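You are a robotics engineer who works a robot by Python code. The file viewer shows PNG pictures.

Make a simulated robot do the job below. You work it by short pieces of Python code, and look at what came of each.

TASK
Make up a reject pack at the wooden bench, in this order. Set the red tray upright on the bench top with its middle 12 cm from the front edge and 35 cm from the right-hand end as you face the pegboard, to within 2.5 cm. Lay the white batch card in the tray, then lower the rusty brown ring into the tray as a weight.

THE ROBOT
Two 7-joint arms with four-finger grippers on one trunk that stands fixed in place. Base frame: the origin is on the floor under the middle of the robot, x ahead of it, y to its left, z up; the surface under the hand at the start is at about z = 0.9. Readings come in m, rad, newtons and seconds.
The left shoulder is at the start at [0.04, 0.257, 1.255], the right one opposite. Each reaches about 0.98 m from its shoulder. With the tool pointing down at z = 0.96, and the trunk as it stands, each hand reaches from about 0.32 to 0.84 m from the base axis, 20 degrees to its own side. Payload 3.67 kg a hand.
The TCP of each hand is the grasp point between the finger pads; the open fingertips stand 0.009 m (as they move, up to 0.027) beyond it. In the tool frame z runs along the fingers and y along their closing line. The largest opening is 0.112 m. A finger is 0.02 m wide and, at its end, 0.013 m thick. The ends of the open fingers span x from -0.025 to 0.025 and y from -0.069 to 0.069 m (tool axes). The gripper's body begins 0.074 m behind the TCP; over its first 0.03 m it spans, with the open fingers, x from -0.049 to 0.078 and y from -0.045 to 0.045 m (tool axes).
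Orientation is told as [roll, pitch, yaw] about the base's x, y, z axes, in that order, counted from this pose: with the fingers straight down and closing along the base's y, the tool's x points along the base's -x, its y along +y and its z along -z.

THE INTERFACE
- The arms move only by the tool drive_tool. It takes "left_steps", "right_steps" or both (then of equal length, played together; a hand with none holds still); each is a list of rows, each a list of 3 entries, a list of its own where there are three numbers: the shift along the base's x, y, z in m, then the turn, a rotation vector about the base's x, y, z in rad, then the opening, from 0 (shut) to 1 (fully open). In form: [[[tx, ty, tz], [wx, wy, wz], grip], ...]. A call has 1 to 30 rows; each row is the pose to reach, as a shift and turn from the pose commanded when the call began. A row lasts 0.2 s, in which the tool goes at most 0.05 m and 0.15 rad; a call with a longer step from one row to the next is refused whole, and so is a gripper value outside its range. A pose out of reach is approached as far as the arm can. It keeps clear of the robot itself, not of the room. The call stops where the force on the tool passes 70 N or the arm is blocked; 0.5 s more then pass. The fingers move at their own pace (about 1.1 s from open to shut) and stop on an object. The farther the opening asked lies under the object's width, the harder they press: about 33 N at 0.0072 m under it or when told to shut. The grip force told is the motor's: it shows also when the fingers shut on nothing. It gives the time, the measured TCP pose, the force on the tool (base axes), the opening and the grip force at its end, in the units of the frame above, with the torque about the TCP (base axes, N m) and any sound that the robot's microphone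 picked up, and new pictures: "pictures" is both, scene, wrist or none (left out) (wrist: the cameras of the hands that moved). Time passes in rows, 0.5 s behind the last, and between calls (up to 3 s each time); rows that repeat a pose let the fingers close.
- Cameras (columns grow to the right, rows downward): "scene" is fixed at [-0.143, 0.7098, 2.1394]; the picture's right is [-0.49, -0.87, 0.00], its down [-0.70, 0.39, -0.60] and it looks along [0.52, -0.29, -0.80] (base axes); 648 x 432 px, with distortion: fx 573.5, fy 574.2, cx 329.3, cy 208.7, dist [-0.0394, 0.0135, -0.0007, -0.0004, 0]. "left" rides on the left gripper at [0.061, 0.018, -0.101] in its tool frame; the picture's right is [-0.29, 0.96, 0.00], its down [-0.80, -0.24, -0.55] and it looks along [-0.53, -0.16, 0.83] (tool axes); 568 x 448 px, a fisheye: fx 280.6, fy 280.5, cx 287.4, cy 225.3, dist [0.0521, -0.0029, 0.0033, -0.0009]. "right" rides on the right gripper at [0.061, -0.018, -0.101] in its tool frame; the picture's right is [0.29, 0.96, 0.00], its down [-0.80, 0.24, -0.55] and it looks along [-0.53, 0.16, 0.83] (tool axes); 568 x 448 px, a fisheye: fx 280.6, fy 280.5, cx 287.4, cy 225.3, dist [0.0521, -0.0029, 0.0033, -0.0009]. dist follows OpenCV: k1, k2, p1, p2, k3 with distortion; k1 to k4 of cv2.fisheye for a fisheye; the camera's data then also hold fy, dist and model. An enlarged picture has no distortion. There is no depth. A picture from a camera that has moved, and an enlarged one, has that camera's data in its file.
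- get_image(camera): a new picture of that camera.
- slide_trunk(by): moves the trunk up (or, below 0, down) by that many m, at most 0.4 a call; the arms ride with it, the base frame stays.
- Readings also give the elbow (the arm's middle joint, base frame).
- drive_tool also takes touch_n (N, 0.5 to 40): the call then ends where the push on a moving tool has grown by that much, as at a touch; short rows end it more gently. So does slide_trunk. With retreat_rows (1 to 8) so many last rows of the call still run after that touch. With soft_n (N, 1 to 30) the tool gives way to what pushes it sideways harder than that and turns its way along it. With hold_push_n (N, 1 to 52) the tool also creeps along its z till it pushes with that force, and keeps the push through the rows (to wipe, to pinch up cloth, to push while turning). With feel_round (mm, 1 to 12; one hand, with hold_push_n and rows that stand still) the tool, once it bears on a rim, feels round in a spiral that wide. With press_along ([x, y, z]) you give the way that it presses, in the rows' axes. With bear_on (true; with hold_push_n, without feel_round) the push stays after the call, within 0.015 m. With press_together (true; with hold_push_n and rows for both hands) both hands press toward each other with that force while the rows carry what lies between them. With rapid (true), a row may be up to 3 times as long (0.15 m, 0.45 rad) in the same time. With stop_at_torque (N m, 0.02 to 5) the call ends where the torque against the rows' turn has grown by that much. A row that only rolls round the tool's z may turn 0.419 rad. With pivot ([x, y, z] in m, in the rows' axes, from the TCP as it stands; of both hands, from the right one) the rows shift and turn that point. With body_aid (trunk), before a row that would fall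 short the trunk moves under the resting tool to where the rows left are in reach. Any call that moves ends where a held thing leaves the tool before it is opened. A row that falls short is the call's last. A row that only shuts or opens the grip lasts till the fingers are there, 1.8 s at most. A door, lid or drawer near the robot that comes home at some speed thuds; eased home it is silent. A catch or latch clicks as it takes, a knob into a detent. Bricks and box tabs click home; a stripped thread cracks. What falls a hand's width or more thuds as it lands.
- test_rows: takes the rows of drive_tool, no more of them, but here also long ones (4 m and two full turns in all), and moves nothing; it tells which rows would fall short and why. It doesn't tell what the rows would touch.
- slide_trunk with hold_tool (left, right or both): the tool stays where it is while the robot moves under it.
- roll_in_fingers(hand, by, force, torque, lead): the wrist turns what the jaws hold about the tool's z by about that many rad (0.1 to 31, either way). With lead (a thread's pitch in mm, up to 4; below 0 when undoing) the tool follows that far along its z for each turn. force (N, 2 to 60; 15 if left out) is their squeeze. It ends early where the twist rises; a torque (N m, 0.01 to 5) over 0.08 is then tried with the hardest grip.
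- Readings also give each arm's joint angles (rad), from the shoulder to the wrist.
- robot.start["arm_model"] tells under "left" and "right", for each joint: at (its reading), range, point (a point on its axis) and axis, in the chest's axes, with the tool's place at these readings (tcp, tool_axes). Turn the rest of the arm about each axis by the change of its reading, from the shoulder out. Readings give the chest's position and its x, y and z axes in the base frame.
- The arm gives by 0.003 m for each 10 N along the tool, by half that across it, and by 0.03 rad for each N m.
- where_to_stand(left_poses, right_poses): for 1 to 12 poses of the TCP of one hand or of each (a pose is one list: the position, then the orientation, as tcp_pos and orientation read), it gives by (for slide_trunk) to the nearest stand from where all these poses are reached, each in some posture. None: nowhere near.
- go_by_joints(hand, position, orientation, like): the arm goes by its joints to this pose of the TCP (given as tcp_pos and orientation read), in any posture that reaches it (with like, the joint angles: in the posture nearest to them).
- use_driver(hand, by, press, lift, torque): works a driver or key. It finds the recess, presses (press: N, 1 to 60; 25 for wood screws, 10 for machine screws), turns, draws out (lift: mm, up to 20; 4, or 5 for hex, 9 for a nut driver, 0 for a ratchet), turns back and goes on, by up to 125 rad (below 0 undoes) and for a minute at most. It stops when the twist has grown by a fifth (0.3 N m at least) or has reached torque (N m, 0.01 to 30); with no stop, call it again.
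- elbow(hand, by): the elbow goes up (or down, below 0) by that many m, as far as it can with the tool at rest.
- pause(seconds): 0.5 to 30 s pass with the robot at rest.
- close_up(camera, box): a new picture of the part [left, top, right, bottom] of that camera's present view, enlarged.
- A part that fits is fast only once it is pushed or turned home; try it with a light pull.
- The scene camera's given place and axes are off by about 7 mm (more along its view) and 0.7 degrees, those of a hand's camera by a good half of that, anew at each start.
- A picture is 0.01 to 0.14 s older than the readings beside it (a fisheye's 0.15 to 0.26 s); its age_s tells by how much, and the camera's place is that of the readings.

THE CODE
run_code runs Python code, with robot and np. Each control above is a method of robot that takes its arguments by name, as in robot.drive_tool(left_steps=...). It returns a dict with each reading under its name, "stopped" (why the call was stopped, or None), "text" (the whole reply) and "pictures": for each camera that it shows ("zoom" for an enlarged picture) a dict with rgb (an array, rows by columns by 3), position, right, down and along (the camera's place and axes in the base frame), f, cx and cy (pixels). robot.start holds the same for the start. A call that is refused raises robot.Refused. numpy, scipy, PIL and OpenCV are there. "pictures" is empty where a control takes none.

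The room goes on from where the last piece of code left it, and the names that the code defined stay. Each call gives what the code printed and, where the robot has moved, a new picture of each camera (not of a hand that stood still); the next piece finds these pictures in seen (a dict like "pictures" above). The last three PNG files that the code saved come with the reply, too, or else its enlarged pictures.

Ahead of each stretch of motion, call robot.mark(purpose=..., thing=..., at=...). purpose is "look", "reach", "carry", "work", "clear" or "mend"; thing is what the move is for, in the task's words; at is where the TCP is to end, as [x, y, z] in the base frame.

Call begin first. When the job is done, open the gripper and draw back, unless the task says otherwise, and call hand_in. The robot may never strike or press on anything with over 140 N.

Request:
begin()

```text
The code runs in /workdir/runs/start0.
time: 0.0
left_tcp_pos: [0.4384, 0.3285, 1.28]
left_orientation: [0.0, 0.0, 0.0]
left_wrist_force: [0.6, 0.2, 0.9]
left_ft_torque: [-0.01, 0.03, 0.0]
left_grip_width: 0.1119
left_gripper_force: 0.1
left_joint angles: [-0.093, 2.194, 0.478, 1.976, 2.274, -1.606, 0.604]
left_elbow: [0.0909, 0.5318, 1.472]
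right_tcp_pos: [0.5567, -0.1424, 1.2165]
right_orientation: [-0.002, 0.001, 0.0]
right_wrist_force: [-0.6, 0.4, -1.0]
right_ft_torque: [-0.02, 0.03, 0.01]
right_grip_width: 0.1119
right_gripper_force: 0.1
right_joint angles: [1.915, 0.688, -1.564, 1.658, -1.285, 1.768, -2.142]
right_elbow: [0.3136, -0.4531, 1.3544]
trunk travel left (down, up): [-0.376, 0.138]
chest position: [0.006, 0.0009, 1.2545]
chest axes: [[1.0, 0.0, -0.0041], [0.0, 1.0, -0.0007], [0.0041, 0.0007, 1.0]]
at 0 s; pictures: scene, right, left
```

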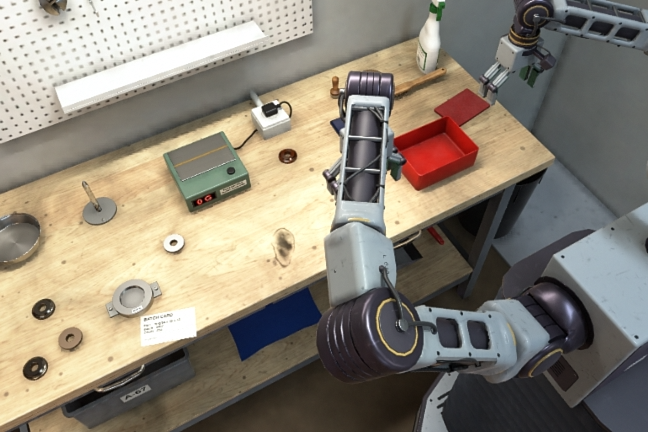

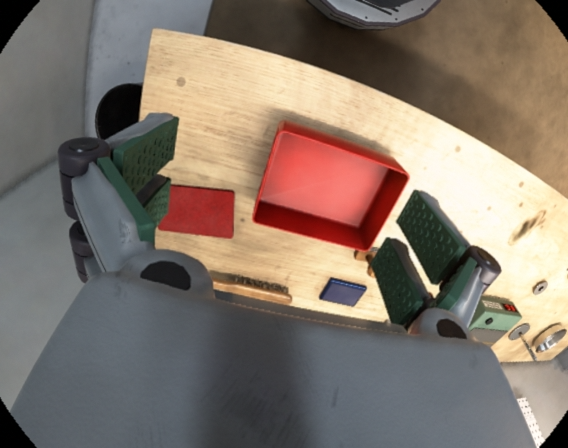

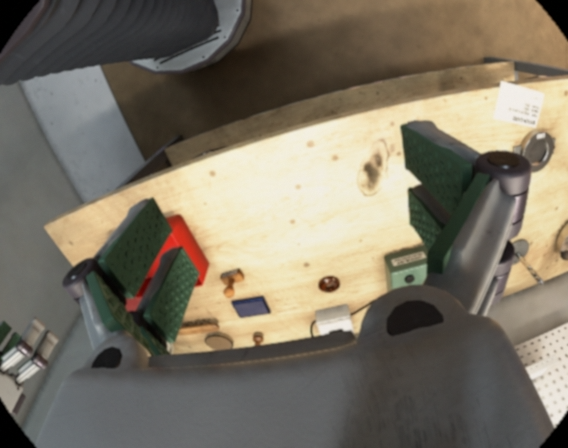

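```python
import numpy as np, cv2
from PIL import Image
S=robot.start
print(S.keys())
for k,v in S['pictures'].items():
    print(k,{a:(b if a!='rgb' else b.shape) for a,b in v.items()})
print(S['arm_model'])
def save(p,name): Image.fromarray(p['rgb']).save(name)
z1=robot.close_up(camera='scene',box=[0,260,210,400]); save(z1['pictures']['zoom'],'z1.png')
z2=robot.close_up(camera='scene',box=[140,110,350,270]); save(z2['pictures']['zoom'],'z2.png')
z3=robot.close_up(camera='scene',box=[370,70,580,210]); save(z3['pictures']['zoom'],'z3.png')
print({a:(b if a!='rgb' else b.shape) for a,b in z3['pictures']['zoom'].items()})
print(z3['text'])
```

```text
dict_keys(['stopped', 'text', 'time', 'left_tcp_pos', 'left_orientation', 'left_wrist_force', 'left_ft_torque', 'left_grip_width', 'left_gripper_force', 'left_joint angles', 'left_elbow', 'right_tcp_pos', 'right_orientation', 'right_wrist_force', 'right_ft_torque', 'right_grip_width', 'right_gripper_force', 'right_joint angles', 'right_elbow', 'trunk travel left (down, up)', 'chest position', 'chest axes', 'pictures', 'arm_model'])
scene {'position': array([-0.143 ,  0.7098,  2.1394]), 'right': array([-0.486, -0.874,  0.   ]), 'down': array([-0.6996,  0.3891, -0.5993]), 'along': array([ 0.5237, -0.2913, -0.8005]), 'f': 573.5, 'cx': 329.3, 'cy': 208.7, 'fy': 574.2, 'dist': array([-0.0394,  0.0135, -0.0007, -0.0004,  0.    ]), 'model': 'radial', 'age_s': 0.048, 'rgb': (432, 648, 3)}
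right {'position': array([ 0.4953, -0.1594,  1.3177]), 'right': array([-0.2865,  0.958 , -0.0019]), 'down': array([0.7988, 0.2399, 0.5518]), 'along': array([ 0.5291,  0.1565, -0.834 ]), 'f': 280.6, 'cx': 287.4, 'cy': 225.3, 'fy': 280.5, 'dist': array([ 0.0521, -0.0029,  0.0033, -0.0009]), 'model': 'fisheye', 'age_s': 0.173, 'rgb': (448, 568, 3)}
left {'position': array([0.3751, 0.3477, 1.3787]), 'right': array([ 0.2884,  0.9575, -0.0023]), 'down': array([ 0.7972, -0.2388,  0.5545]), 'along': array([ 0.5304, -0.1617, -0.8322]), 'f': 280.6, 'cx': 287.4, 'cy': 225.3, 'fy': 280.5, 'dist': array([ 0.0521, -0.0029,  0.0033, -0.0009]), 'model': 'fisheye', 'age_s': 0.184, 'rgb': (448, 568, 3)}
{'left': {'at': [-0.0932, 2.1937, 0.47822, 1.97606, 2.27451, -1.60518, 0.60336], 'range': [[-1.15192, 2.96706], [-0.40143, 2.56563], [-2.56563, 2.56563], [0.03491, 2.51327], [-2.86234, 2.86234], [-2.00713, 2.00713], [-3.00197, 3.00197]], 'point': [[0.0349, 0.1802, 0.0012], [0.0349, 0.2557, 0.0012], [0.0404, 0.3413, 0.0626], [0.0828, 0.5323, 0.2152], [0.2012, 0.4805, 0.2413], [0.4248, 0.3265, 0.2522], [0.4252, 0.3265, 0.1972]], 'axis': [[0.0, -1.0, -0.0007], [0.996, 0.0001, -0.089], [-0.0519, -0.8118, -0.5817], [0.3942, 0.5185, -0.7588], [-0.8228, 0.567, -0.0401], [-0.5673, -0.8235, -0.0047], [-0.0073, -0.0007, 1.0]], 'slides': [False, False, False, False, False, False, False], 'tcp': [0.4264, 0.3266, 0.0307], 'tool_axes': [[-1.0, -0.0001, -0.0073], [-0.0001, 1.0, 0.0007], [0.0073, 0.0007, -1.0]]}, 'right': {'at': [1.91428, 0.68783, -1.56364, 1.65876, -1.28526, 1.76767, -2.14082], 'range': [[-1.15192, 2.96706], [-0.40143, 2.56563], [-2.56563, 2.56563], [0.03491, 2.51327], [-2.86234, 2.86234], [-2.00713, 2.00713], [-3.00197, 3.00197]], 'point': [[0.0349, -0.182, 0.0009], [0.0349, -0.2574, 0.0009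], [0.1115, -0.3244, 0.0286], [0.3094, -0.4556, 0.1005], [0.4021, -0.3684, 0.1351], [0.5456, -0.1441, 0.1893], [0.546, -0.1441, 0.1343]], 'axis': [[0.0, -1.0, -0.0007], [0.3407, 0.0007, -0.9402], [0.7265, -0.635, 0.2628], [-0.3449, -0.0062, 0.9386], [0.5283, 0.8253, 0.1996], [-0.8416, 0.5401, -0.0056], [0.0068, 0.0004, -1.0]], 'slides': [False, False, False, False, False, False, False], 'tcp': [0.5471, -0.1441, -0.0322], 'tool_axes': [[-1.0, 0.0005, -0.0068], [0.0005, 1.0, 0.0004], [0.0068, 0.0004, -1.0]]}}
{'position': array([-0.143 ,  0.7098,  2.1394]), 'right': array([-0.486, -0.874,  0.   ]), 'down': array([-0.6996,  0.3891, -0.5993]), 'along': array([ 0.5237, -0.2913, -0.8005]), 'f': 1749.8, 'cx': -124.2, 'cy': 429.1, 'age_s': 0.048, 'rgb': (436, 648, 3)}
3.05 times; it has an f, cx and cy of its own
at 0 s; pictures: z1.png, z2.png, z3.png
```

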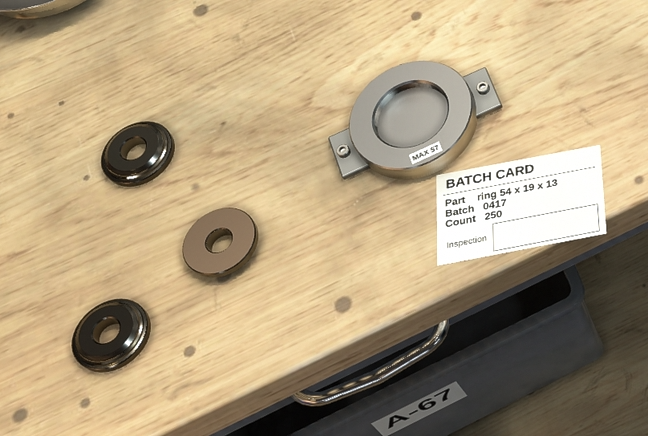

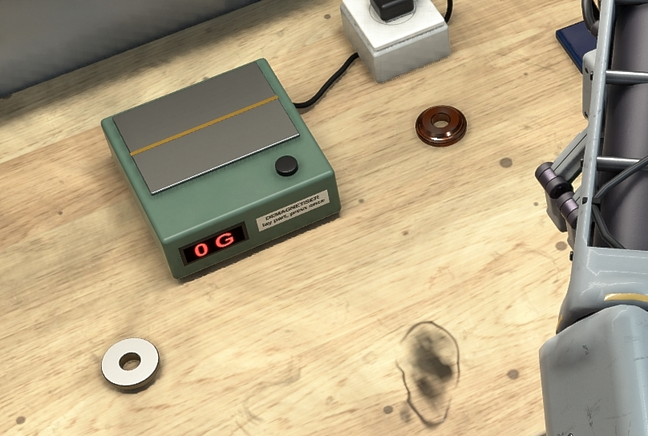

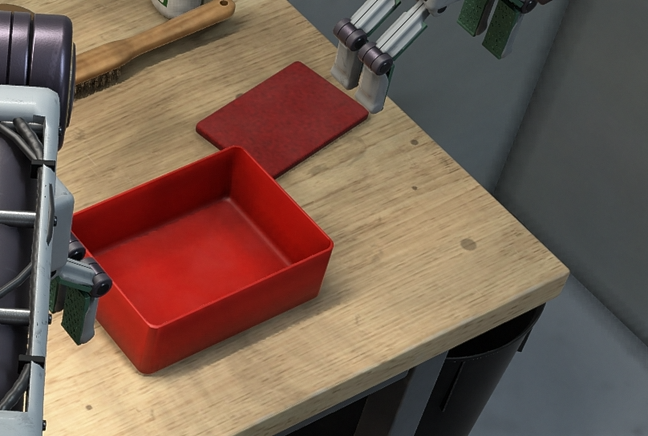

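```python
a=robot.close_up(camera='scene',box=[15,295,115,385])['pictures']['zoom']; save(a,'z1.png')
b=robot.close_up(camera='scene',box=[255,135,321,179])['pictures']['zoom']; save(b,'z2.png')
c=robot.close_up(camera='left',box=[280,245,380,325])['pictures']['zoom']; save(c,'z3.png')
```

```text
at 0 s; pictures: z1.png, z2.png, z3.png
```

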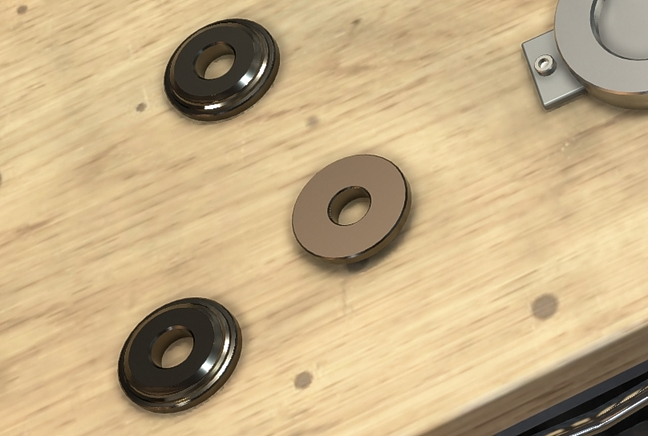

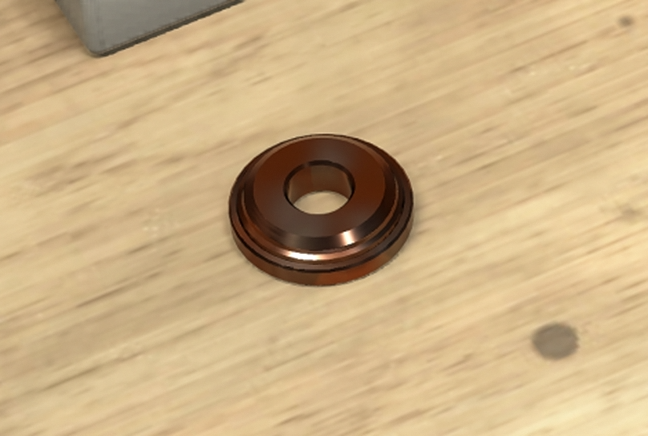

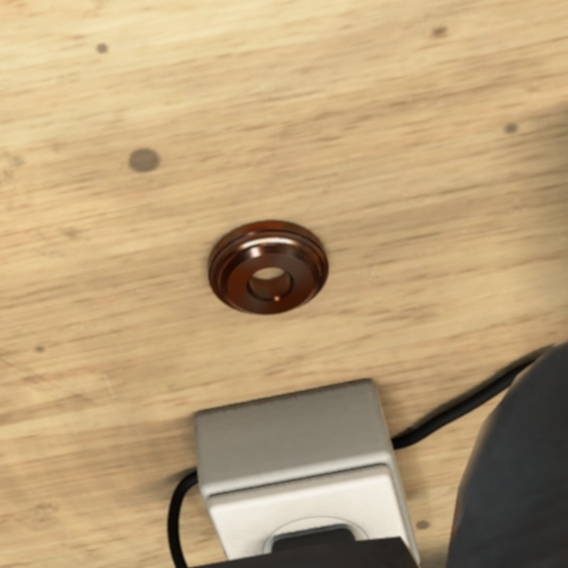

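```python
a=robot.close_up(camera='scene',box=[145,224,205,264])['pictures']['zoom']; save(a,'z1.png')
b=robot.close_up(camera='scene',box=[41,319,101,359])['pictures']['zoom']; save(b,'z2.png')
c=robot.close_up(camera='right',box=[510,262,566,312])['pictures']['zoom']; save(c,'z3.png')
```

```text
at 0 s; pictures: z1.png, z2.png, z3.png
```

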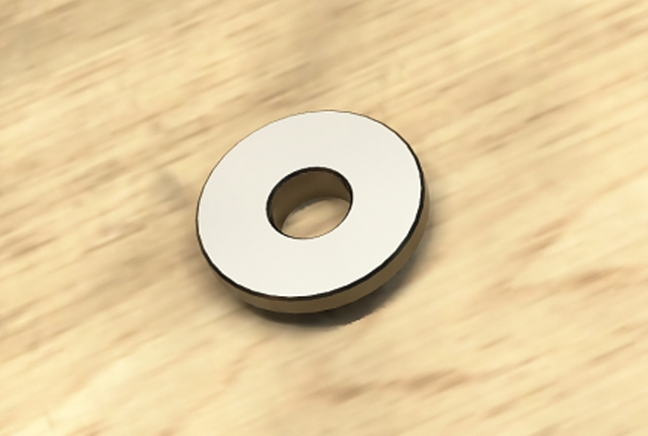

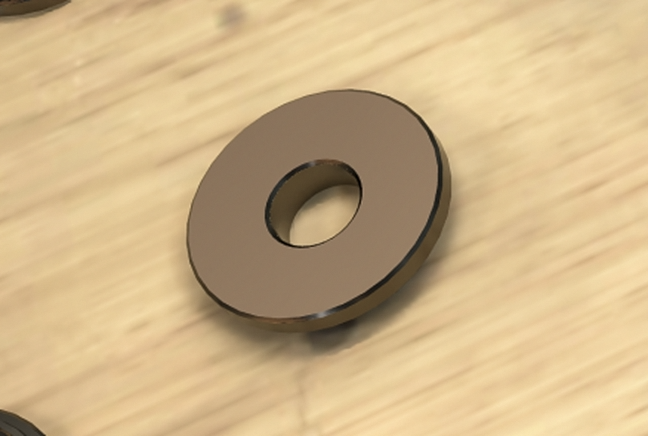

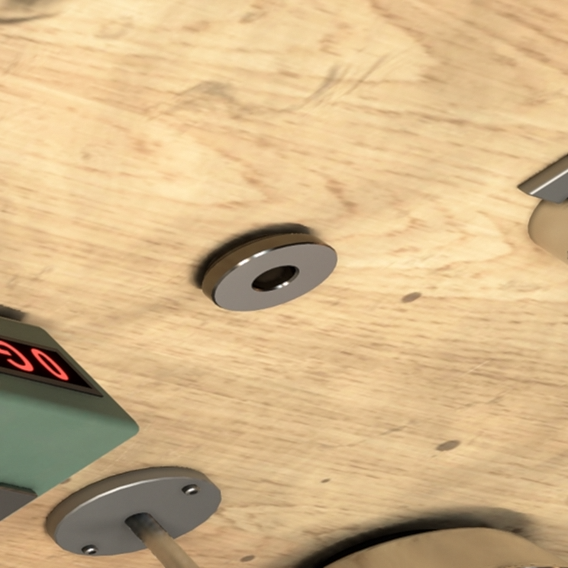

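```python
def ray(p,u,v):
    if 'model' in p and p.get('dist') is not None:
        K=np.array([[p['f'],0,p['cx']],[0,p.get('fy',p['f']),p['cy']],[0,0,1.]])
        pt=np.array([[[u,v]]],float)
        if p['model']=='fisheye': n=cv2.fisheye.undistortPoints(pt,K,np.array(p['dist'],float))[0,0]
        else: n=cv2.undistortPoints(pt,K,np.array(p['dist'],float))[0,0]
    else:
        n=[(u-p['cx'])/p['f'],(v-p['cy'])/p['f']]
    d=np.array(p['right'])*n[0]+np.array(p['down'])*n[1]+np.array(p['along'])
    return np.array(p['position']),d/np.linalg.norm(d)
def onz(p,u,v,z):
    o,d=ray(p,u,v); return o+d*(z-o[2])/d[2]
def tri(*obs):
    A=np.zeros((3,3));b=np.zeros(3);rs=[]
    for p,u,v in obs:
        o,d=ray(p,u,v);M=np.eye(3)-np.outer(d,d);A+=M;b+=M@o;rs.append((o,M))
    x=np.linalg.solve(A,b); return x,[float(np.linalg.norm(M@(x-o))) for o,M in rs]
def proj(p,X):
    X=np.atleast_2d(X)-np.array(p['position'])
    c=np.stack([X@np.array(p['right']),X@np.array(p['down']),X@np.array(p['along'])],1)
    n=c[:,:2]/c[:,2:]
    if 'model' in p and p.get('dist') is not None:
        D=np.array(p['dist']); r=np.linalg.norm(n,axis=1)
        if p['model']=='fisheye':
            th=np.arctan2(np.linalg.norm(c[:,:2],axis=1),c[:,2]); td=th*(1+D[0]*th**2+D[1]*th**4+D[2]*th**6+D[3]*th**8)
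            n=c[:,:2]/np.maximum(np.linalg.norm(c[:,:2],axis=1),1e-9)[:,None]*td[:,None]
        else:
            x,y=n[:,0],n[:,1];r2=r*r;k=1+D[0]*r2+D[1]*r2**2+D[4]*r2**3
            n=np.stack([x*k+2*D[2]*x*y+D[3]*(r2+2*x*x),y*k+D[2]*(r2+2*y*y)+2*D[3]*x*y],1)
    return np.stack([n[:,0]*p['f']+p['cx'],n[:,1]*p.get('fy',p['f'])+p['cy']],1)
np.set_printoptions(precision=4,suppress=True)
sT=z3['pictures']['zoom']; sC=z1['pictures']['zoom']; sR=z2['pictures']['zoom']
rT=robot.close_up(camera='right',box=[240,100,420,280])['pictures']['zoom']; save(rT,'z1.png')
rC=robot.close_up(camera='right',box=[120,10,260,150])['pictures']['zoom']; save(rC,'z2.png')
lC=robot.close_up(camera='left',box=[30,170,150,290])['pictures']['zoom']; save(lC,'z3.png')
for q in (rT,rC,lC): print({a:(b if a!='rgb' else b.shape) for a,b in q.items()})
```

```text
{'position': array([ 0.4953, -0.1594,  1.3177]), 'right': array([-0.2865,  0.958 , -0.0019]), 'down': array([0.7988, 0.2399, 0.5518]), 'along': array([ 0.5291,  0.1565, -0.834 ]), 'f': 790.6, 'cx': 142.7, 'cy': 401.4, 'age_s': 0.173, 'rgb': (568, 568, 3)}
{'position': array([ 0.4953, -0.1594,  1.3177]), 'right': array([-0.2865,  0.958 , -0.0019]), 'down': array([0.7988, 0.2399, 0.5518]), 'along': array([ 0.5291,  0.1565, -0.834 ]), 'f': 723.2, 'cx': 617.9, 'cy': 766.5, 'age_s': 0.173, 'rgb': (568, 568, 3)}
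{'position': array([0.3751, 0.3477, 1.3787]), 'right': array([ 0.2884,  0.9575, -0.0023]), 'down': array([ 0.7972, -0.2388,  0.5545]), 'along': array([ 0.5304, -0.1617, -0.8322]), 'f': 794.1, 'cx': 985.0, 'cy': 265.2, 'age_s': 0.184, 'rgb': (568, 568, 3)}
at 0 s; pictures: z1.png, z2.png, z3.png
```

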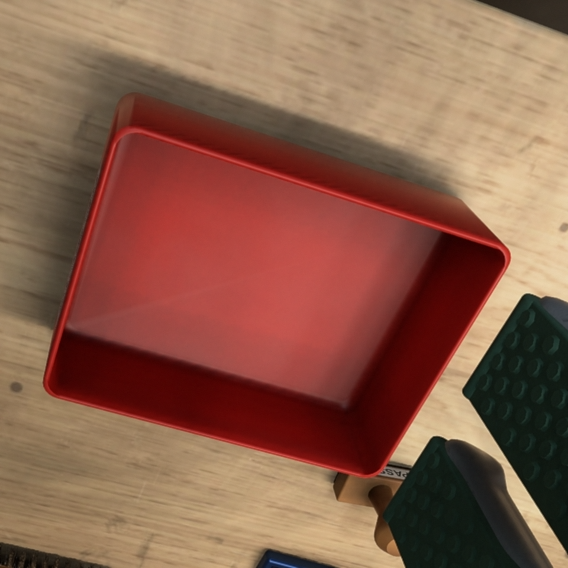

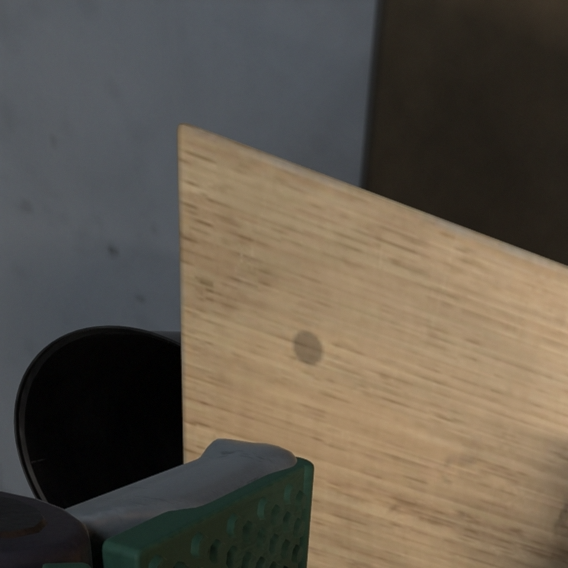

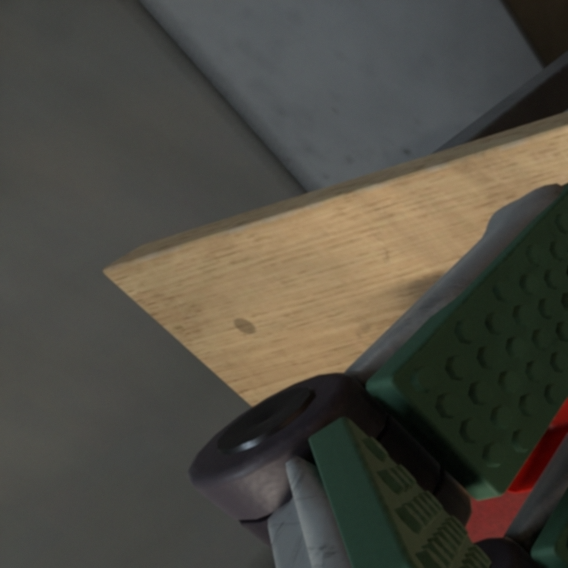

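```python
P=S['pictures']
print('corner',tri((sT,570,270),(rC,179,124),(lC,102,271)))
print('knot',tri((sT,468.5,244),(rC,308,348),(lC,245,326)))
print('knot rl',tri((rC,308,348),(lC,245,326)))
print('knot rs',tri((rC,308,348),(sT,468.5,244)))
for nm,s,r in [('FR',(333,244),(122,128)),('FL',(154,327),(509,254)),('BR',(237,147),(46,392))]:
    print(nm,tri((sT,*s),(rT,*r)))
for z in (0.9,):
    print('corner',onz(sT,570,270,z),onz(rC,179,124,z),onz(lC,102,271,z))
    print('front',onz(rC,567,266,z),onz(rT,478,0,z),onz(rT,567,33,z),onz(lC,567,124,z))
    print('right',onz(rC,183,460,z),onz(lC,250,404,z),onz(sT,290,2,z))
    print('card',[onz(sC,*q,z) for q in [(436,175),(600,145),(607,233),(437,265)]])
    print('front s',onz(sC,647,193,z),onz(sC,150,435,z))
    print('ring',onz(sR,441,123,z+0.01))
lK=robot.close_up(camera='left',box=[470,55,568,175])['pictures']['zoom']; save(lK,'z1.png')
sK=robot.close_up(camera='scene',box=[105,275,225,355])['pictures']['zoom']; save(sK,'z2.png')
lM=robot.close_up(camera='left',box=[200,110,420,330])['pictures']['zoom']; save(lM,'z3.png')
```

```text
corner (array([ 0.496 , -0.3642,  0.9161]), [0.022505934994254642, 0.010356935266790534, 0.013497350998249445])
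knot (array([ 0.5654, -0.3035,  0.9182]), [0.021329933755974213, 0.008427334789374236, 0.014676176055478047])
knot rl (array([ 0.5667, -0.3   ,  0.9032]), [0.0032303957184949116, 0.003230395718495182])
knot rs (array([ 0.5476, -0.2815,  0.9716]), [0.006214165702132184, 0.006214165702132172])
FR (array([ 0.5728, -0.1447,  1.0167]), [0.0011178859142692986, 0.001117885914269249])
FL (array([0.5826, 0.0328, 0.9953]), [0.0022893026780424286, 0.0022893026780428528])
BR (array([ 0.7074, -0.1451,  1.0103]), [0.00773650234522204, 0.007736502345222003])
corner [ 0.5124 -0.409   0.9   ] [ 0.4932 -0.3608  0.9   ] [ 0.5001 -0.3644  0.9   ]
front [ 0.4941 -0.1858  0.9   ] [0.4961 0.0058 0.9   ] [0.4965 0.0543 0.9   ] [0.4971 0.0268 0.9   ]
right [ 0.6374 -0.3635  0.9   ] [ 0.6381 -0.3638  0.9   ] [ 0.9547 -0.4139  0.9   ]
card [array([0.6059, 0.8068, 0.9   ]), array([0.568, 0.685, 0.9  ]), array([0.4949, 0.7074, 0.9   ]), array([0.5331, 0.8294, 0.9   ])]
front s [0.5112 0.668  0.9   ] [0.5081 1.0486 0.9   ]
ring [0.8885 0.2732 0.91  ]
at 0 s; pictures: z1.png, z2.png, z3.png
```

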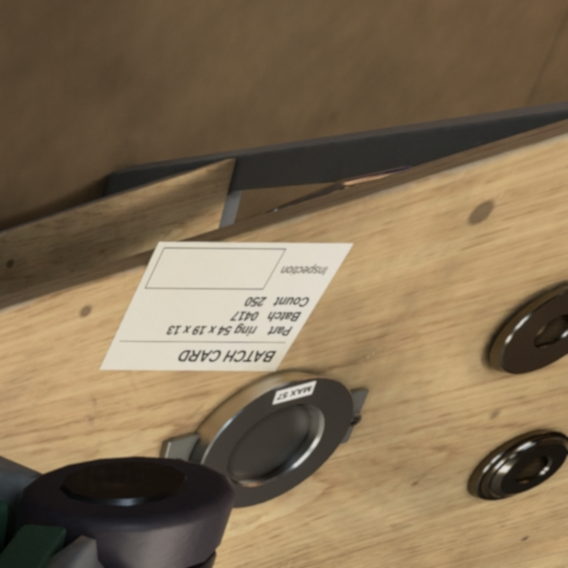

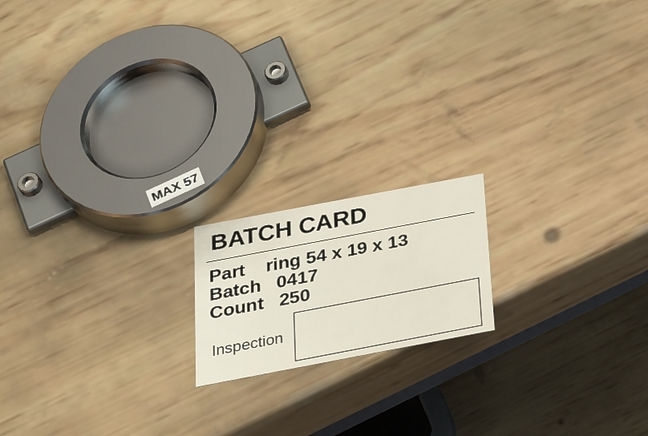

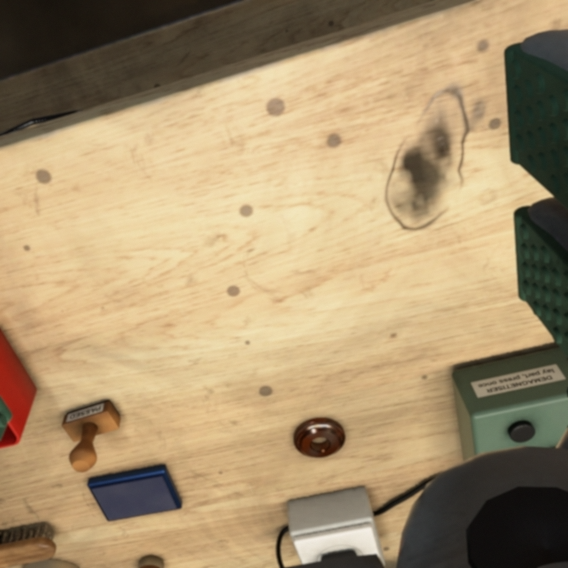

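```python
def ortho(ps,x0,x1,y0,y1,z,res=0.001):
    if isinstance(ps,dict): ps=[ps]
    xs=np.arange(x1,x0,-res); ys=np.arange(y1,y0,-res)
    X,Y=np.meshgrid(xs,ys,indexing='ij')
    W=np.stack([X.ravel(),Y.ravel(),np.full(X.size,z)],1)
    out=np.zeros(X.shape+(3,),np.uint8)
    for p in ps:
        uv=proj(p,W).reshape(X.shape+(2,)).astype(np.float32)
        h,w=p['rgb'].shape[:2]
        front=((W-p['position'])@p['along']).reshape(X.shape)>0.01
        m=(uv[...,0]>=0)&(uv[...,0]<=w-1)&(uv[...,1]>=0)&(uv[...,1]<=h-1)&front
        im=cv2.remap(np.ascontiguousarray(p['rgb']),uv[...,0],uv[...,1],cv2.INTER_LINEAR)
        out[m]=im[m]
    return out
def grid(im,x0,x1,y0,y1,res,step=0.05):
    im=im.copy()
    for x in np.arange(np.ceil(x0/step)*step,x1,step):
        r=int(round((x1-x)/res)); cv2.line(im,(0,r),(8,r),(0,0,255),1); cv2.putText(im,'%.2f'%x,(10,r+4),0,0.35,(0,0,255),1)
        for y in np.arange(np.ceil(y0/step)*step,y1,step):
            c=int(round((y1-y)/res)); cv2.drawMarker(im,(c,r),(0,0,255),cv2.MARKER_CROSS,5,1)
    for y in np.arange(np.ceil(y0/step)*step,y1,step):
        c=int(round((y1-y)/res)); cv2.putText(im,'%.2f'%y,(c-14,12),0,0.35,(0,0,255),1)
    return im
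def tiles(cam,boxes): return [robot.close_up(camera=cam,box=list(b))['pictures']['zoom'] for b in boxes]
T0={}
T0['scene']=[P['scene']]+tiles('scene',[(u,v,u+216,v+144) for u in (0,200,400) for v in (40,170,288)])
T0['left']=[P['left']]+tiles('left',[(u,v,u+160,v+160) for u in (30,160,290,408) for v in (50,190)])
T0['right']=[P['right']]+tiles('right',[(u,v,u+160,v+160) for u in (120,260,408) for v in (10,120,230)])
for i,k in enumerate(T0):
    Image.fromarray(grid(ortho(T0[k],0.42,1.1,-0.45,1.1,0.9,0.00125),0.42,1.1,-0.45,1.1,0.00125,0.1)).save(f'z{i+1}.png')
```

```text
at 0 s; pictures: z1.png, z2.png, z3.png
```

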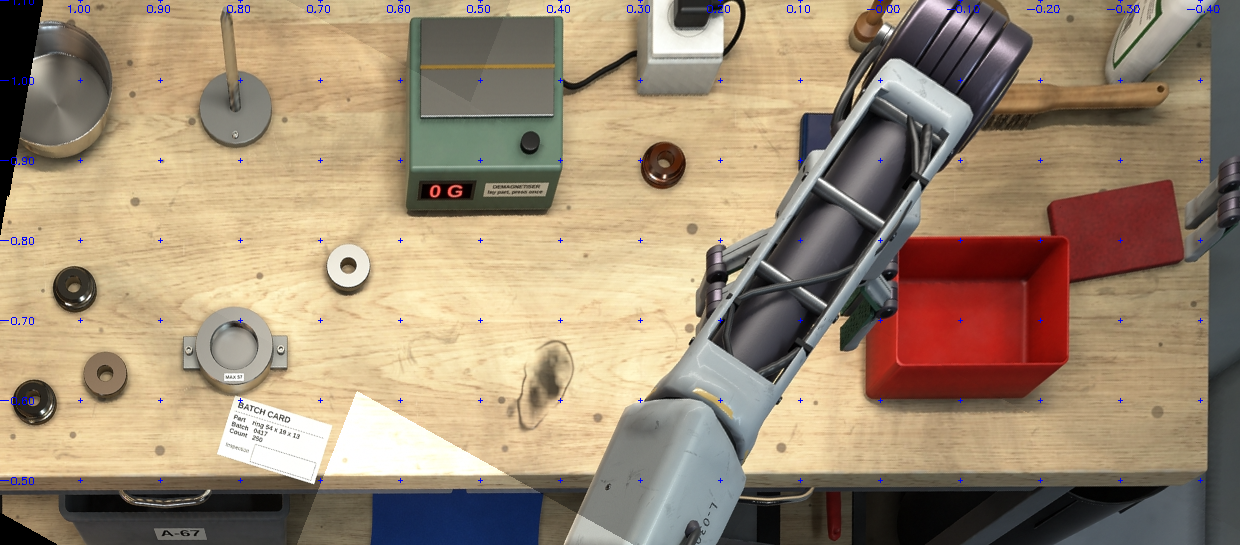

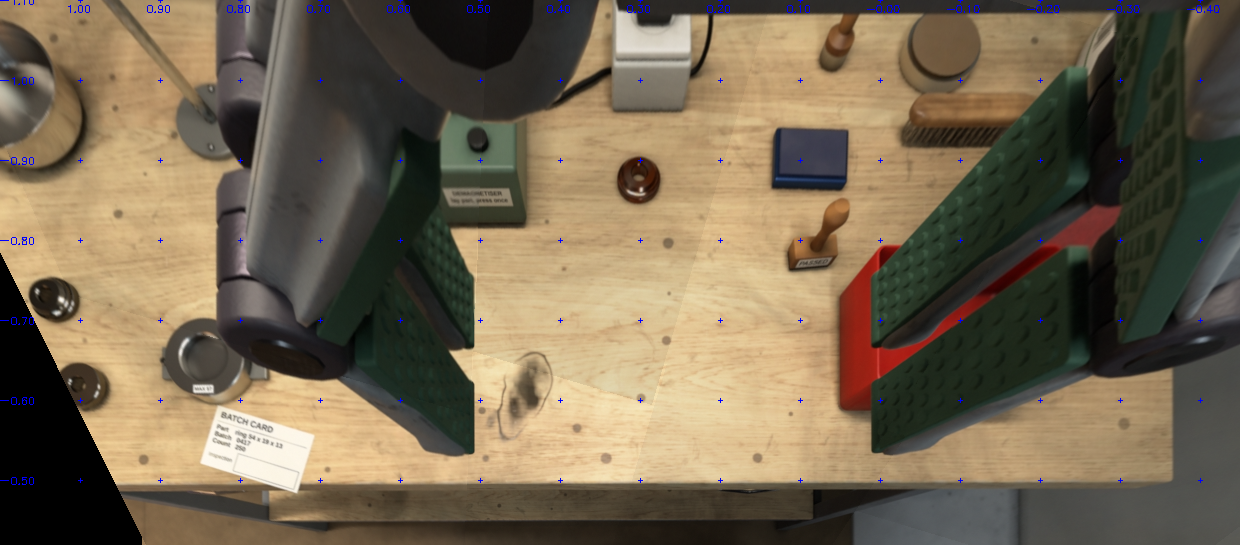

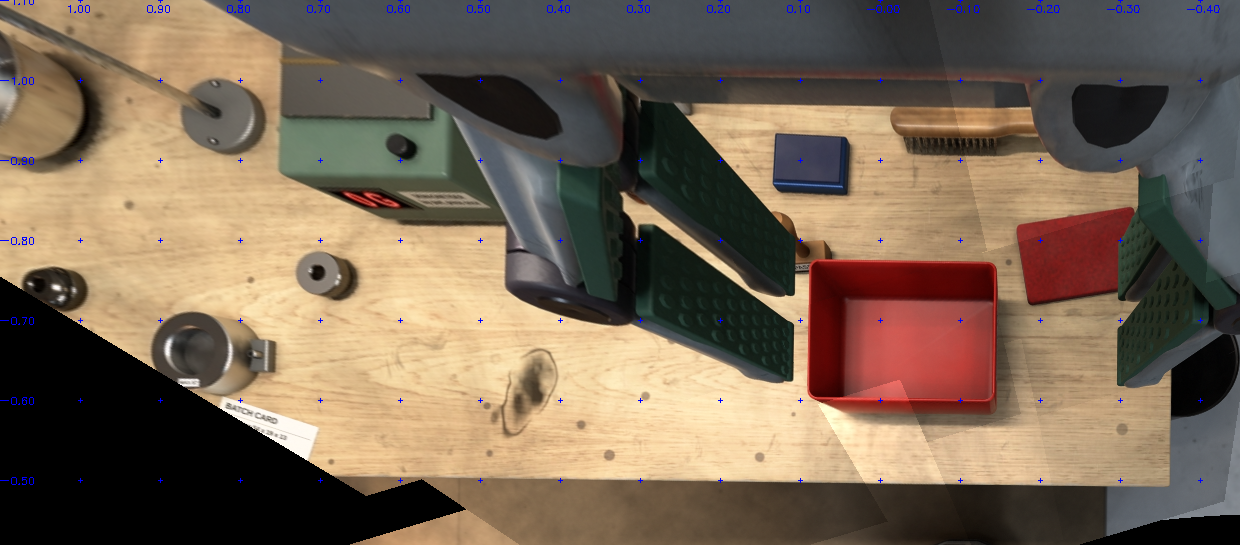

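```python
from scipy.spatial.transform import Rotation as Rot
from scipy.optimize import least_squares
def hp(im):
    g=cv2.cvtColor(im,cv2.COLOR_RGB2GRAY).astype(np.float32)+1
    return cv2.GaussianBlur(g,(0,0),1.2)/cv2.GaussianBlur(g,(0,0),8)-1
def wood(im):
    h=cv2.cvtColor(im,cv2.COLOR_RGB2HSV); return (h[...,0]>=12)&(h[...,0]<=28)&(h[...,1]>35)&(h[...,1]<150)&(h[...,2]>105)
def match(psA,psB,box,z=0.9,res=0.001,w=25,srch=55,step=30,thr=0.7):
    A=ortho(psA,*box,z,res);B=ortho(psB,*box,z,res);a=hp(A);b=hp(B);wa=wood(A);wb=wood(B);out=[]
    for r in range(w,a.shape[0]-w,step):
        for c in range(w,a.shape[1]-w,step):
            if wa[r-w:r+w+1,c-w:c+w+1].mean()<0.97: continue
            r0=max(0,r-w-srch);c0=max(0,c-w-srch)
            m=cv2.matchTemplate(b[r0:r+w+srch+1,c0:c+w+srch+1],a[r-w:r+w+1,c-w:c+w+1],cv2.TM_CCOEFF_NORMED)
            i,j=np.unravel_index(m.argmax(),m.shape)
            if m[i,j]<thr or i in(0,m.shape[0]-1) or j in (0,m.shape[1]-1): continue
            rr,cc=r0+i+w,c0+j+w
            if wb[rr-w:rr+w+1,cc-w:cc+w+1].mean()<0.97: continue
            di=0.5*(m[i-1,j]-m[i+1,j])/(m[i-1,j]-2*m[i,j]+m[i+1,j]);dj=0.5*(m[i,j-1]-m[i,j+1])/(m[i,j-1]-2*m[i,j]+m[i,j+1])
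            out.append(([box[1]-r*res,box[3]-c*res,z],[box[1]-(rr+di)*res,box[3]-(cc+dj)*res,z]))
    return np.array(out)
box=(0.5,1.05,-0.42,1.08)
M={}
for a,b in (('left','right'),('left','scene'),('right','scene')):
    M[a,b]=match(T0[a],T0[b],box); print(a,b,len(M[a,b]),np.median(M[a,b][:,1]-M[a,b][:,0],0))
pairs=[((a,P[a]),(b,P[b]),M[a,b]) for a,b in M]
cams=['scene','left','right']
def Rc(p): return np.stack([p['right'],p['down'],p['along']],1)
def corr(p,e):
    q=dict(p);R=Rc(p);q['position']=p['position']+R@e[:3];R2=R@Rot.from_rotvec(e[3:]).as_matrix()
    q['right'],q['down'],q['along']=R2.T;return q
def remapz(p,e,X,z):
    q=corr(p,e);d=(X-p['position'])@np.linalg.inv(Rc(p)).T@Rc(q).T
    return q['position']+d*((z-q['position'][2])/d[:,2:])
def solve(pairs,zp=(0.9,0.01)):
    def f(x):
        E={c:x[6*i:6*i+6] for i,c in enumerate(cams)};z=x[18];r=[]
        for (a,pa),(b,pb),m in pairs:
            r.append(((remapz(pa,E[a],m[:,0],z)-remapz(pb,E[b],m[:,1],z))[:,:2]/0.0015).ravel())
        r=np.concatenate(r); r=np.sign(r)*np.sqrt(np.log1p(r*r))
        return np.concatenate([r,E['scene']/([.007,.007,.012]+[.012]*3),E['left']/([.003]*3+[.006]*3),E['right']/([.003]*3+[.006]*3),[(z-zp[0])/zp[1]]])
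    s=least_squares(f,np.r_[np.zeros(18),zp[0]],x_scale=0.01)
    print('rms mm',np.median(np.abs(s.fun[:-19]))*1.5,'z',s.x[18])
    return {c:s.x[6*i:6*i+6] for i,c in enumerate(cams)},s.x[18]
E,ZB=solve(pairs);print(E)
cs=lambda p:corr(p,E['scene']);cl=lambda p:corr(p,E['left']);cr=lambda p:corr(p,E['right'])
print('corner',tri((cs(sT),570,270),(cr(rC),179,124),(cl(lC),102,271)))
for nm,s,r in [('FR',(333,244),(122,128)),('FL',(154,327),(509,254)),('BR',(237,147),(46,392))]:
    print(nm,tri((cs(sT),*s),(cr(rT),*r)))
for s,l in zip([(194.5,227),(483,174),(495,329.5),(196,386)],[(276,370),(100,369),(159,241),(353,243)]):
    print('card',tri((cs(sK),*s),(cl(lK),*l)),onz(cs(sK),*s,ZB))
print('front s',onz(cs(sC),647,193,ZB),onz(cs(sC),150,435,ZB))
```

```text
left right 96 [ 0.004  -0.0063  0.    ]
left scene 147 [ 0.0153 -0.0269  0.    ]
right scene 157 [ 0.0074 -0.0146  0.    ]
rms mm 0.14725702256585488 z 0.8981239730385076
{'scene': array([-0.0044,  0.0002,  0.007 , -0.0139, -0.0078,  0.0052]), 'left': array([-0.0001, -0.0008,  0.0022, -0.0009, -0.0024,  0.0053]), 'right': array([ 0.    ,  0.0006, -0.0029, -0.0053,  0.0016, -0.0106])}
corner (array([ 0.4968, -0.3659,  0.8972]), [0.0007991730347121086, 0.0005220700112428048, 0.0003983559470543672])
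FR (array([ 0.5861, -0.143 ,  0.9688]), [0.0003317042381714837, 0.0003317042381714289])
FL (array([0.5869, 0.0488, 0.9679]), [0.0005557261718312248, 0.0005557261718310052])
BR (array([ 0.7304, -0.143 ,  0.9655]), [0.0009541269865669984, 0.0009541269865670667])
card (array([0.5966, 0.8264, 0.8994]), [0.00037320213511291055, 0.0003732021351127085]) [0.5969 0.8264 0.8981]
card (array([0.5588, 0.7061, 0.899 ]), [0.0005808233638516535, 0.0005808233638517139]) [0.5587 0.7059 0.8981]
card (array([0.4867, 0.7284, 0.8989]), [0.00035029454658740773, 0.00035029454658739]) [0.4867 0.7283 0.8981]
card (array([0.5251, 0.8491, 0.8985]), [0.00017867901723531287, 0.00017867901723507207]) [0.5251 0.8491 0.8981]
front s [0.5026 0.6889 0.8981] [0.5024 1.0682 0.8981]
at 0 s; pictures: none, as the robot has not moved
```

```python
b1=(0.55,0.78,-0.18,0.09)
Image.fromarray(grid(ortho([cr(rT)],*b1,0.967,0.0004),*b1,0.0004,0.02)).save('z1.png')
b2=(0.44,0.66,0.64,0.92)
Image.fromarray(np.hstack([grid(ortho([cs(sC),cs(sK)],*b2,ZB,0.0004),*b2,0.0004,0.02),grid(ortho([cl(lK)],*b2,ZB,0.0004),*b2,0.0004,0.02)])).save('z2.png')
sRing=robot.close_up(camera='scene',box=[255,135,321,179])['pictures']['zoom']
lRing=robot.close_up(camera='left',box=[305,260,355,310])['pictures']['zoom']
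b3=(0.82,0.93,0.24,0.36)
Image.fromarray(np.hstack([grid(ortho([cs(sRing)],*b3,ZB+0.013,0.0002),*b3,0.0002,0.01),grid(ortho([cl(lRing)],*b3,ZB+0.013,0.0002),*b3,0.0002,0.01)])).save('z3.png')
print('front',onz(cr(rC),567,266,ZB),onz(cr(rT),478,0,ZB),onz(cr(rT),567,33,ZB),onz(cl(lC),567,124,ZB))
print('right',onz(cr(rC),183,460,ZB),onz(cl(lC),250,404,ZB),onz(cs(sT),290,2,ZB))
```

```text
front [ 0.4959 -0.1876  0.8981] [0.4961 0.006  0.8981] [0.496  0.0549 0.8981] [0.4961 0.0263 0.8981]
right [ 0.6431 -0.3666  0.8981] [ 0.6348 -0.3645  0.8981] [ 0.9266 -0.3676  0.8981]
at 0 s; pictures: z1.png, z2.png, z3.png
```

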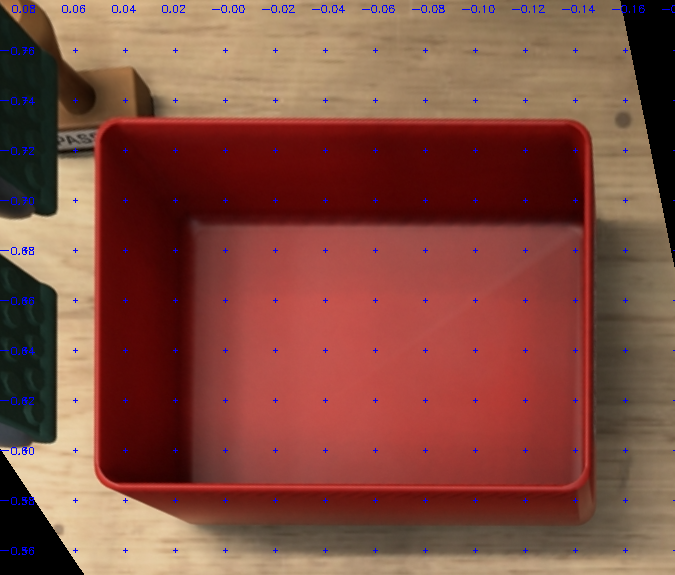

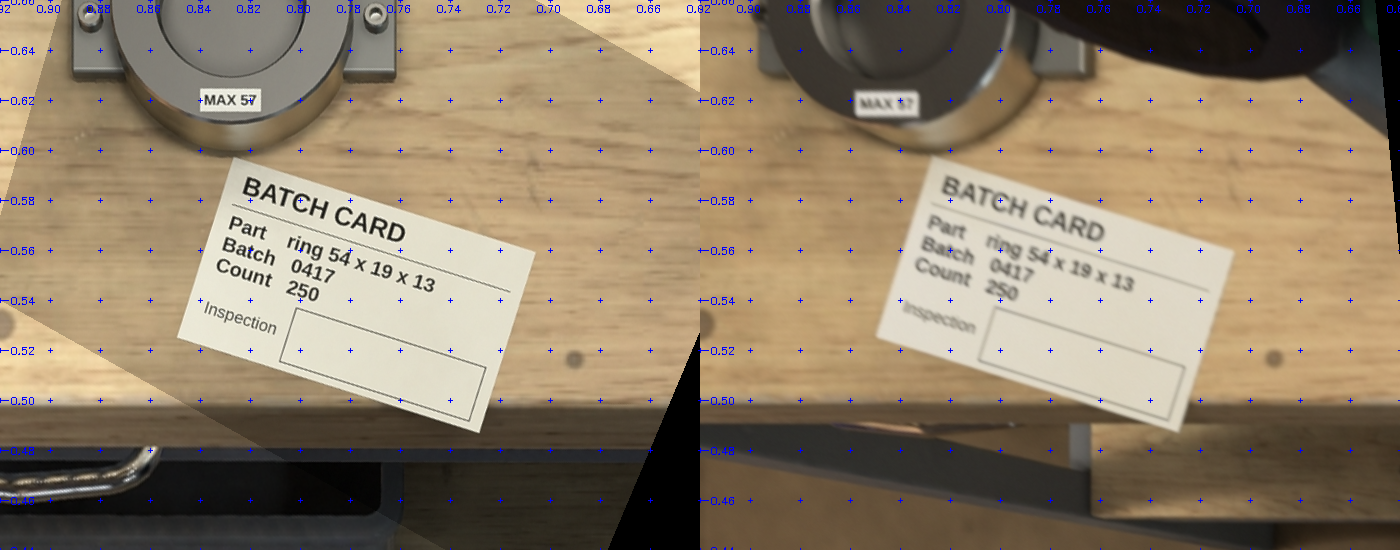

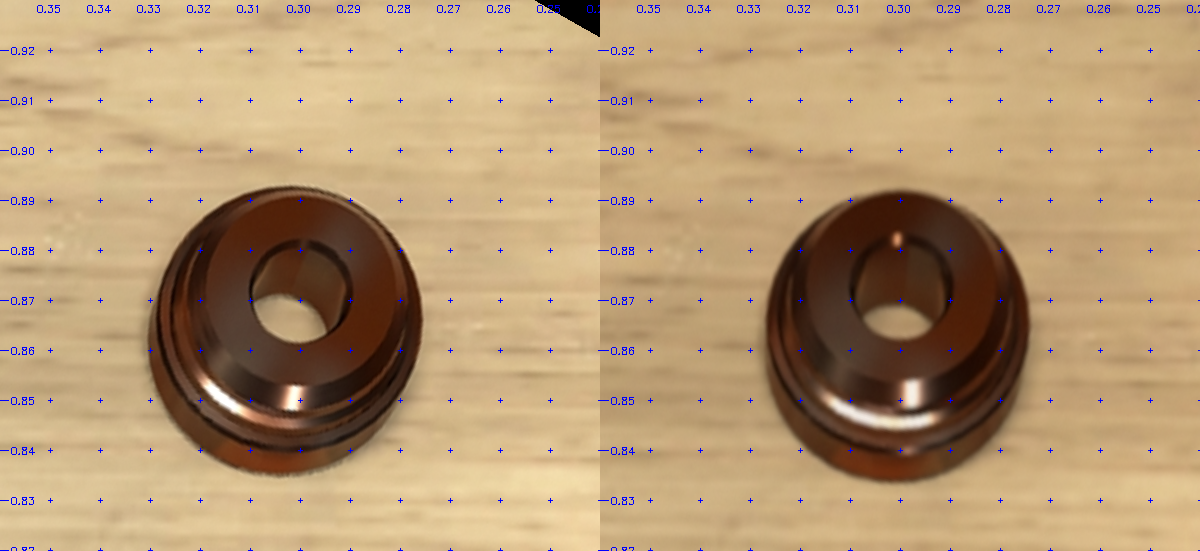

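```python
R0=np.diag([-1.,1,-1])
def Rof(o): return Rot.from_euler('xyz',o).as_matrix()@R0
def oof(R): return Rot.from_matrix(R@R0.T).as_euler('xyz')
def Raxes(z,y):
    z=np.array(z,float);z/=np.linalg.norm(z);y=np.array(y,float);y-=z*(y@z);y/=np.linalg.norm(y);return np.stack([np.cross(y,z),y,z],1)
def pose(p,R): return [float(v) for v in p]+[float(v) for v in oof(R)]
st={k:S[k] for k in S if k not in('pictures',)}
def cur(h): return np.array(st[h+'_tcp_pos']),Rof(st[h+'_orientation'])
def row(h,p,R,g):
    p0,Rr=cur(h); return [[float(v) for v in np.array(p)-p0],[float(v) for v in Rot.from_matrix(R@Rr.T).as_rotvec()],float(g)]
print(robot.test_rows(right_steps=[row('right',[0.6585,-0.1448,1.02],R0,.3),row('right',[0.6585,-0.1448,0.96],R0,.3),row('right',[0.616,-0.1135,0.96],R0,.3)])['text'])
for t in (0,5,10,15,20,25,30):
    R=Rof([0,-np.radians(t),0])
    r=robot.where_to_stand(left_poses=[pose([0.872,0.30,0.925],R)])
    print(t,r['text'])
for sgn in (1,-1):
    R=Raxes([1,0,0],[0,0,sgn])
    print(sgn,R[:,0],robot.where_to_stand(left_poses=[pose([0.47,0.74,0.899],R)])['text'])
    print(robot.test_rows(left_steps=[row('left',[0.42,0.74,0.92],R,.3),row('left',[0.47,0.74,0.899],R,.3)])['text'])
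```

```text
every row is in reach
0 by: None
5 by: None
10 by: None
15 by: None
20 by: None
25 by: None
30 by: None
1 [0. 1. 0.] by: -0.1
every row is in reach
-1 [ 0. -1.  0.] by: -0.1
every row is in reach
at 0 s; pictures: scene
```

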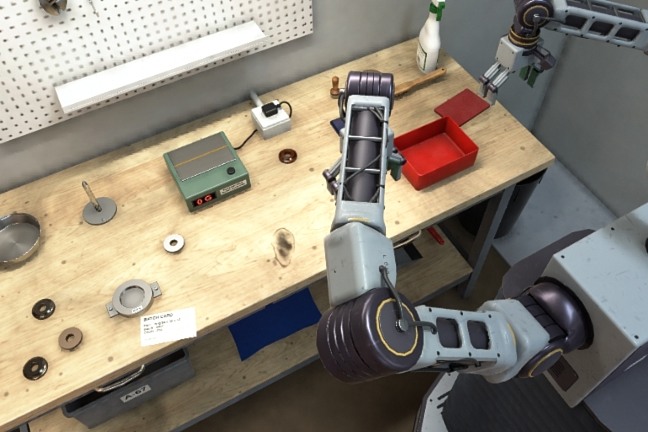

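```python
print(Rof([0,-0.5,0])[:,2])
for t in (15,20,25,30,35,40,45):
    R=Rof([0,-np.radians(t),0])
    tip=np.array([0.872,0.30,0.899]); p=tip-R@[0.022,0,0.022]
    r=robot.where_to_stand(left_poses=[pose(p,R)])
    print(t,p,r['text'],'|',robot.test_rows(left_steps=[row('left',p,R,.7)])['text'])
AM=S['arm_model']['left']
pt=np.array(AM['point']);ax=np.array(AM['axis'])
print(np.linalg.norm(pt[3]-pt[1]),np.linalg.norm(pt[5]-pt[3]),np.linalg.norm(np.array(AM['tcp'])-pt[5]))
```

```text
[ 0.4794  0.     -0.8776]
15 [0.8876 0.3    0.9259] by: None | left hand would fall short: row 1 (row 1: joint 1, 2 at its end (1 is at the shoulder); short by 0.187 m and 0.087 rad; no clear posture reaches the last pose from here; with body_aid the robot looks for a place from which the rows are in reach)
20 [0.8851 0.3    0.9272] by: None | left hand would fall short: row 1 (row 1: joint 1, 2 at its end (1 is at the shoulder); short by 0.171 m and 0.105 rad; no clear posture reaches the last pose from here; it does with the tool turned by [0.0, -0.524, 0.0] rad about the base axes; with body_aid the robot looks for a place from which the rows are in reach)
25 [0.8826 0.3    0.9282] by: None | left hand would fall short: row 1 (row 1: joint 1, 2 at its end (1 is at the shoulder); short by 0.153 m and 0.105 rad; the last pose is in reach with the trunk moved by -0.05 m; with body_aid the robot looks for a place from which the rows are in reach)
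30 [0.8801 0.3    0.9291] by: None | left hand would fall short: row 1 (row 1: joint 1, 2 at its end (1 is at the shoulder); short by 0.135 m and 0.122 rad; another posture of the arm reaches the last pose; with body_aid the robot looks for a place from which the rows are in reach)
35 [0.8774 0.3    0.9296] by: -0.1 | left hand would fall short: row 1 (row 1: joint 1, 2 at its end (1 is at the shoulder); short by 0.12 m and 0.14 rad; another posture of the arm reaches the last pose; with body_aid the robot looks for a place from which the rows are in reach)
40 [0.8747 0.3    0.93  ] by: -0.1 | left hand would fall short: row 1 (row 1: joint 1, 2 at its end (1 is at the shoulder); short by 0.106 m and 0.14 rad; another posture of the arm reaches the last pose; with body_aid the robot looks for a place from which the rows are in reach)
45 [0.872  0.3    0.9301] by: -0.1 | left hand would fall short: row 1 (row 1: joint 1, 2 at its end (1 is at the shoulder); short by 0.094 m and 0.14 rad; another posture of the arm reaches the last pose; with body_aid the robot looks for a place from which the rows are in reach)
0.3529843764247931 0.4008573811220145 0.2215058012784315
at 0 s; pictures: scene
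```

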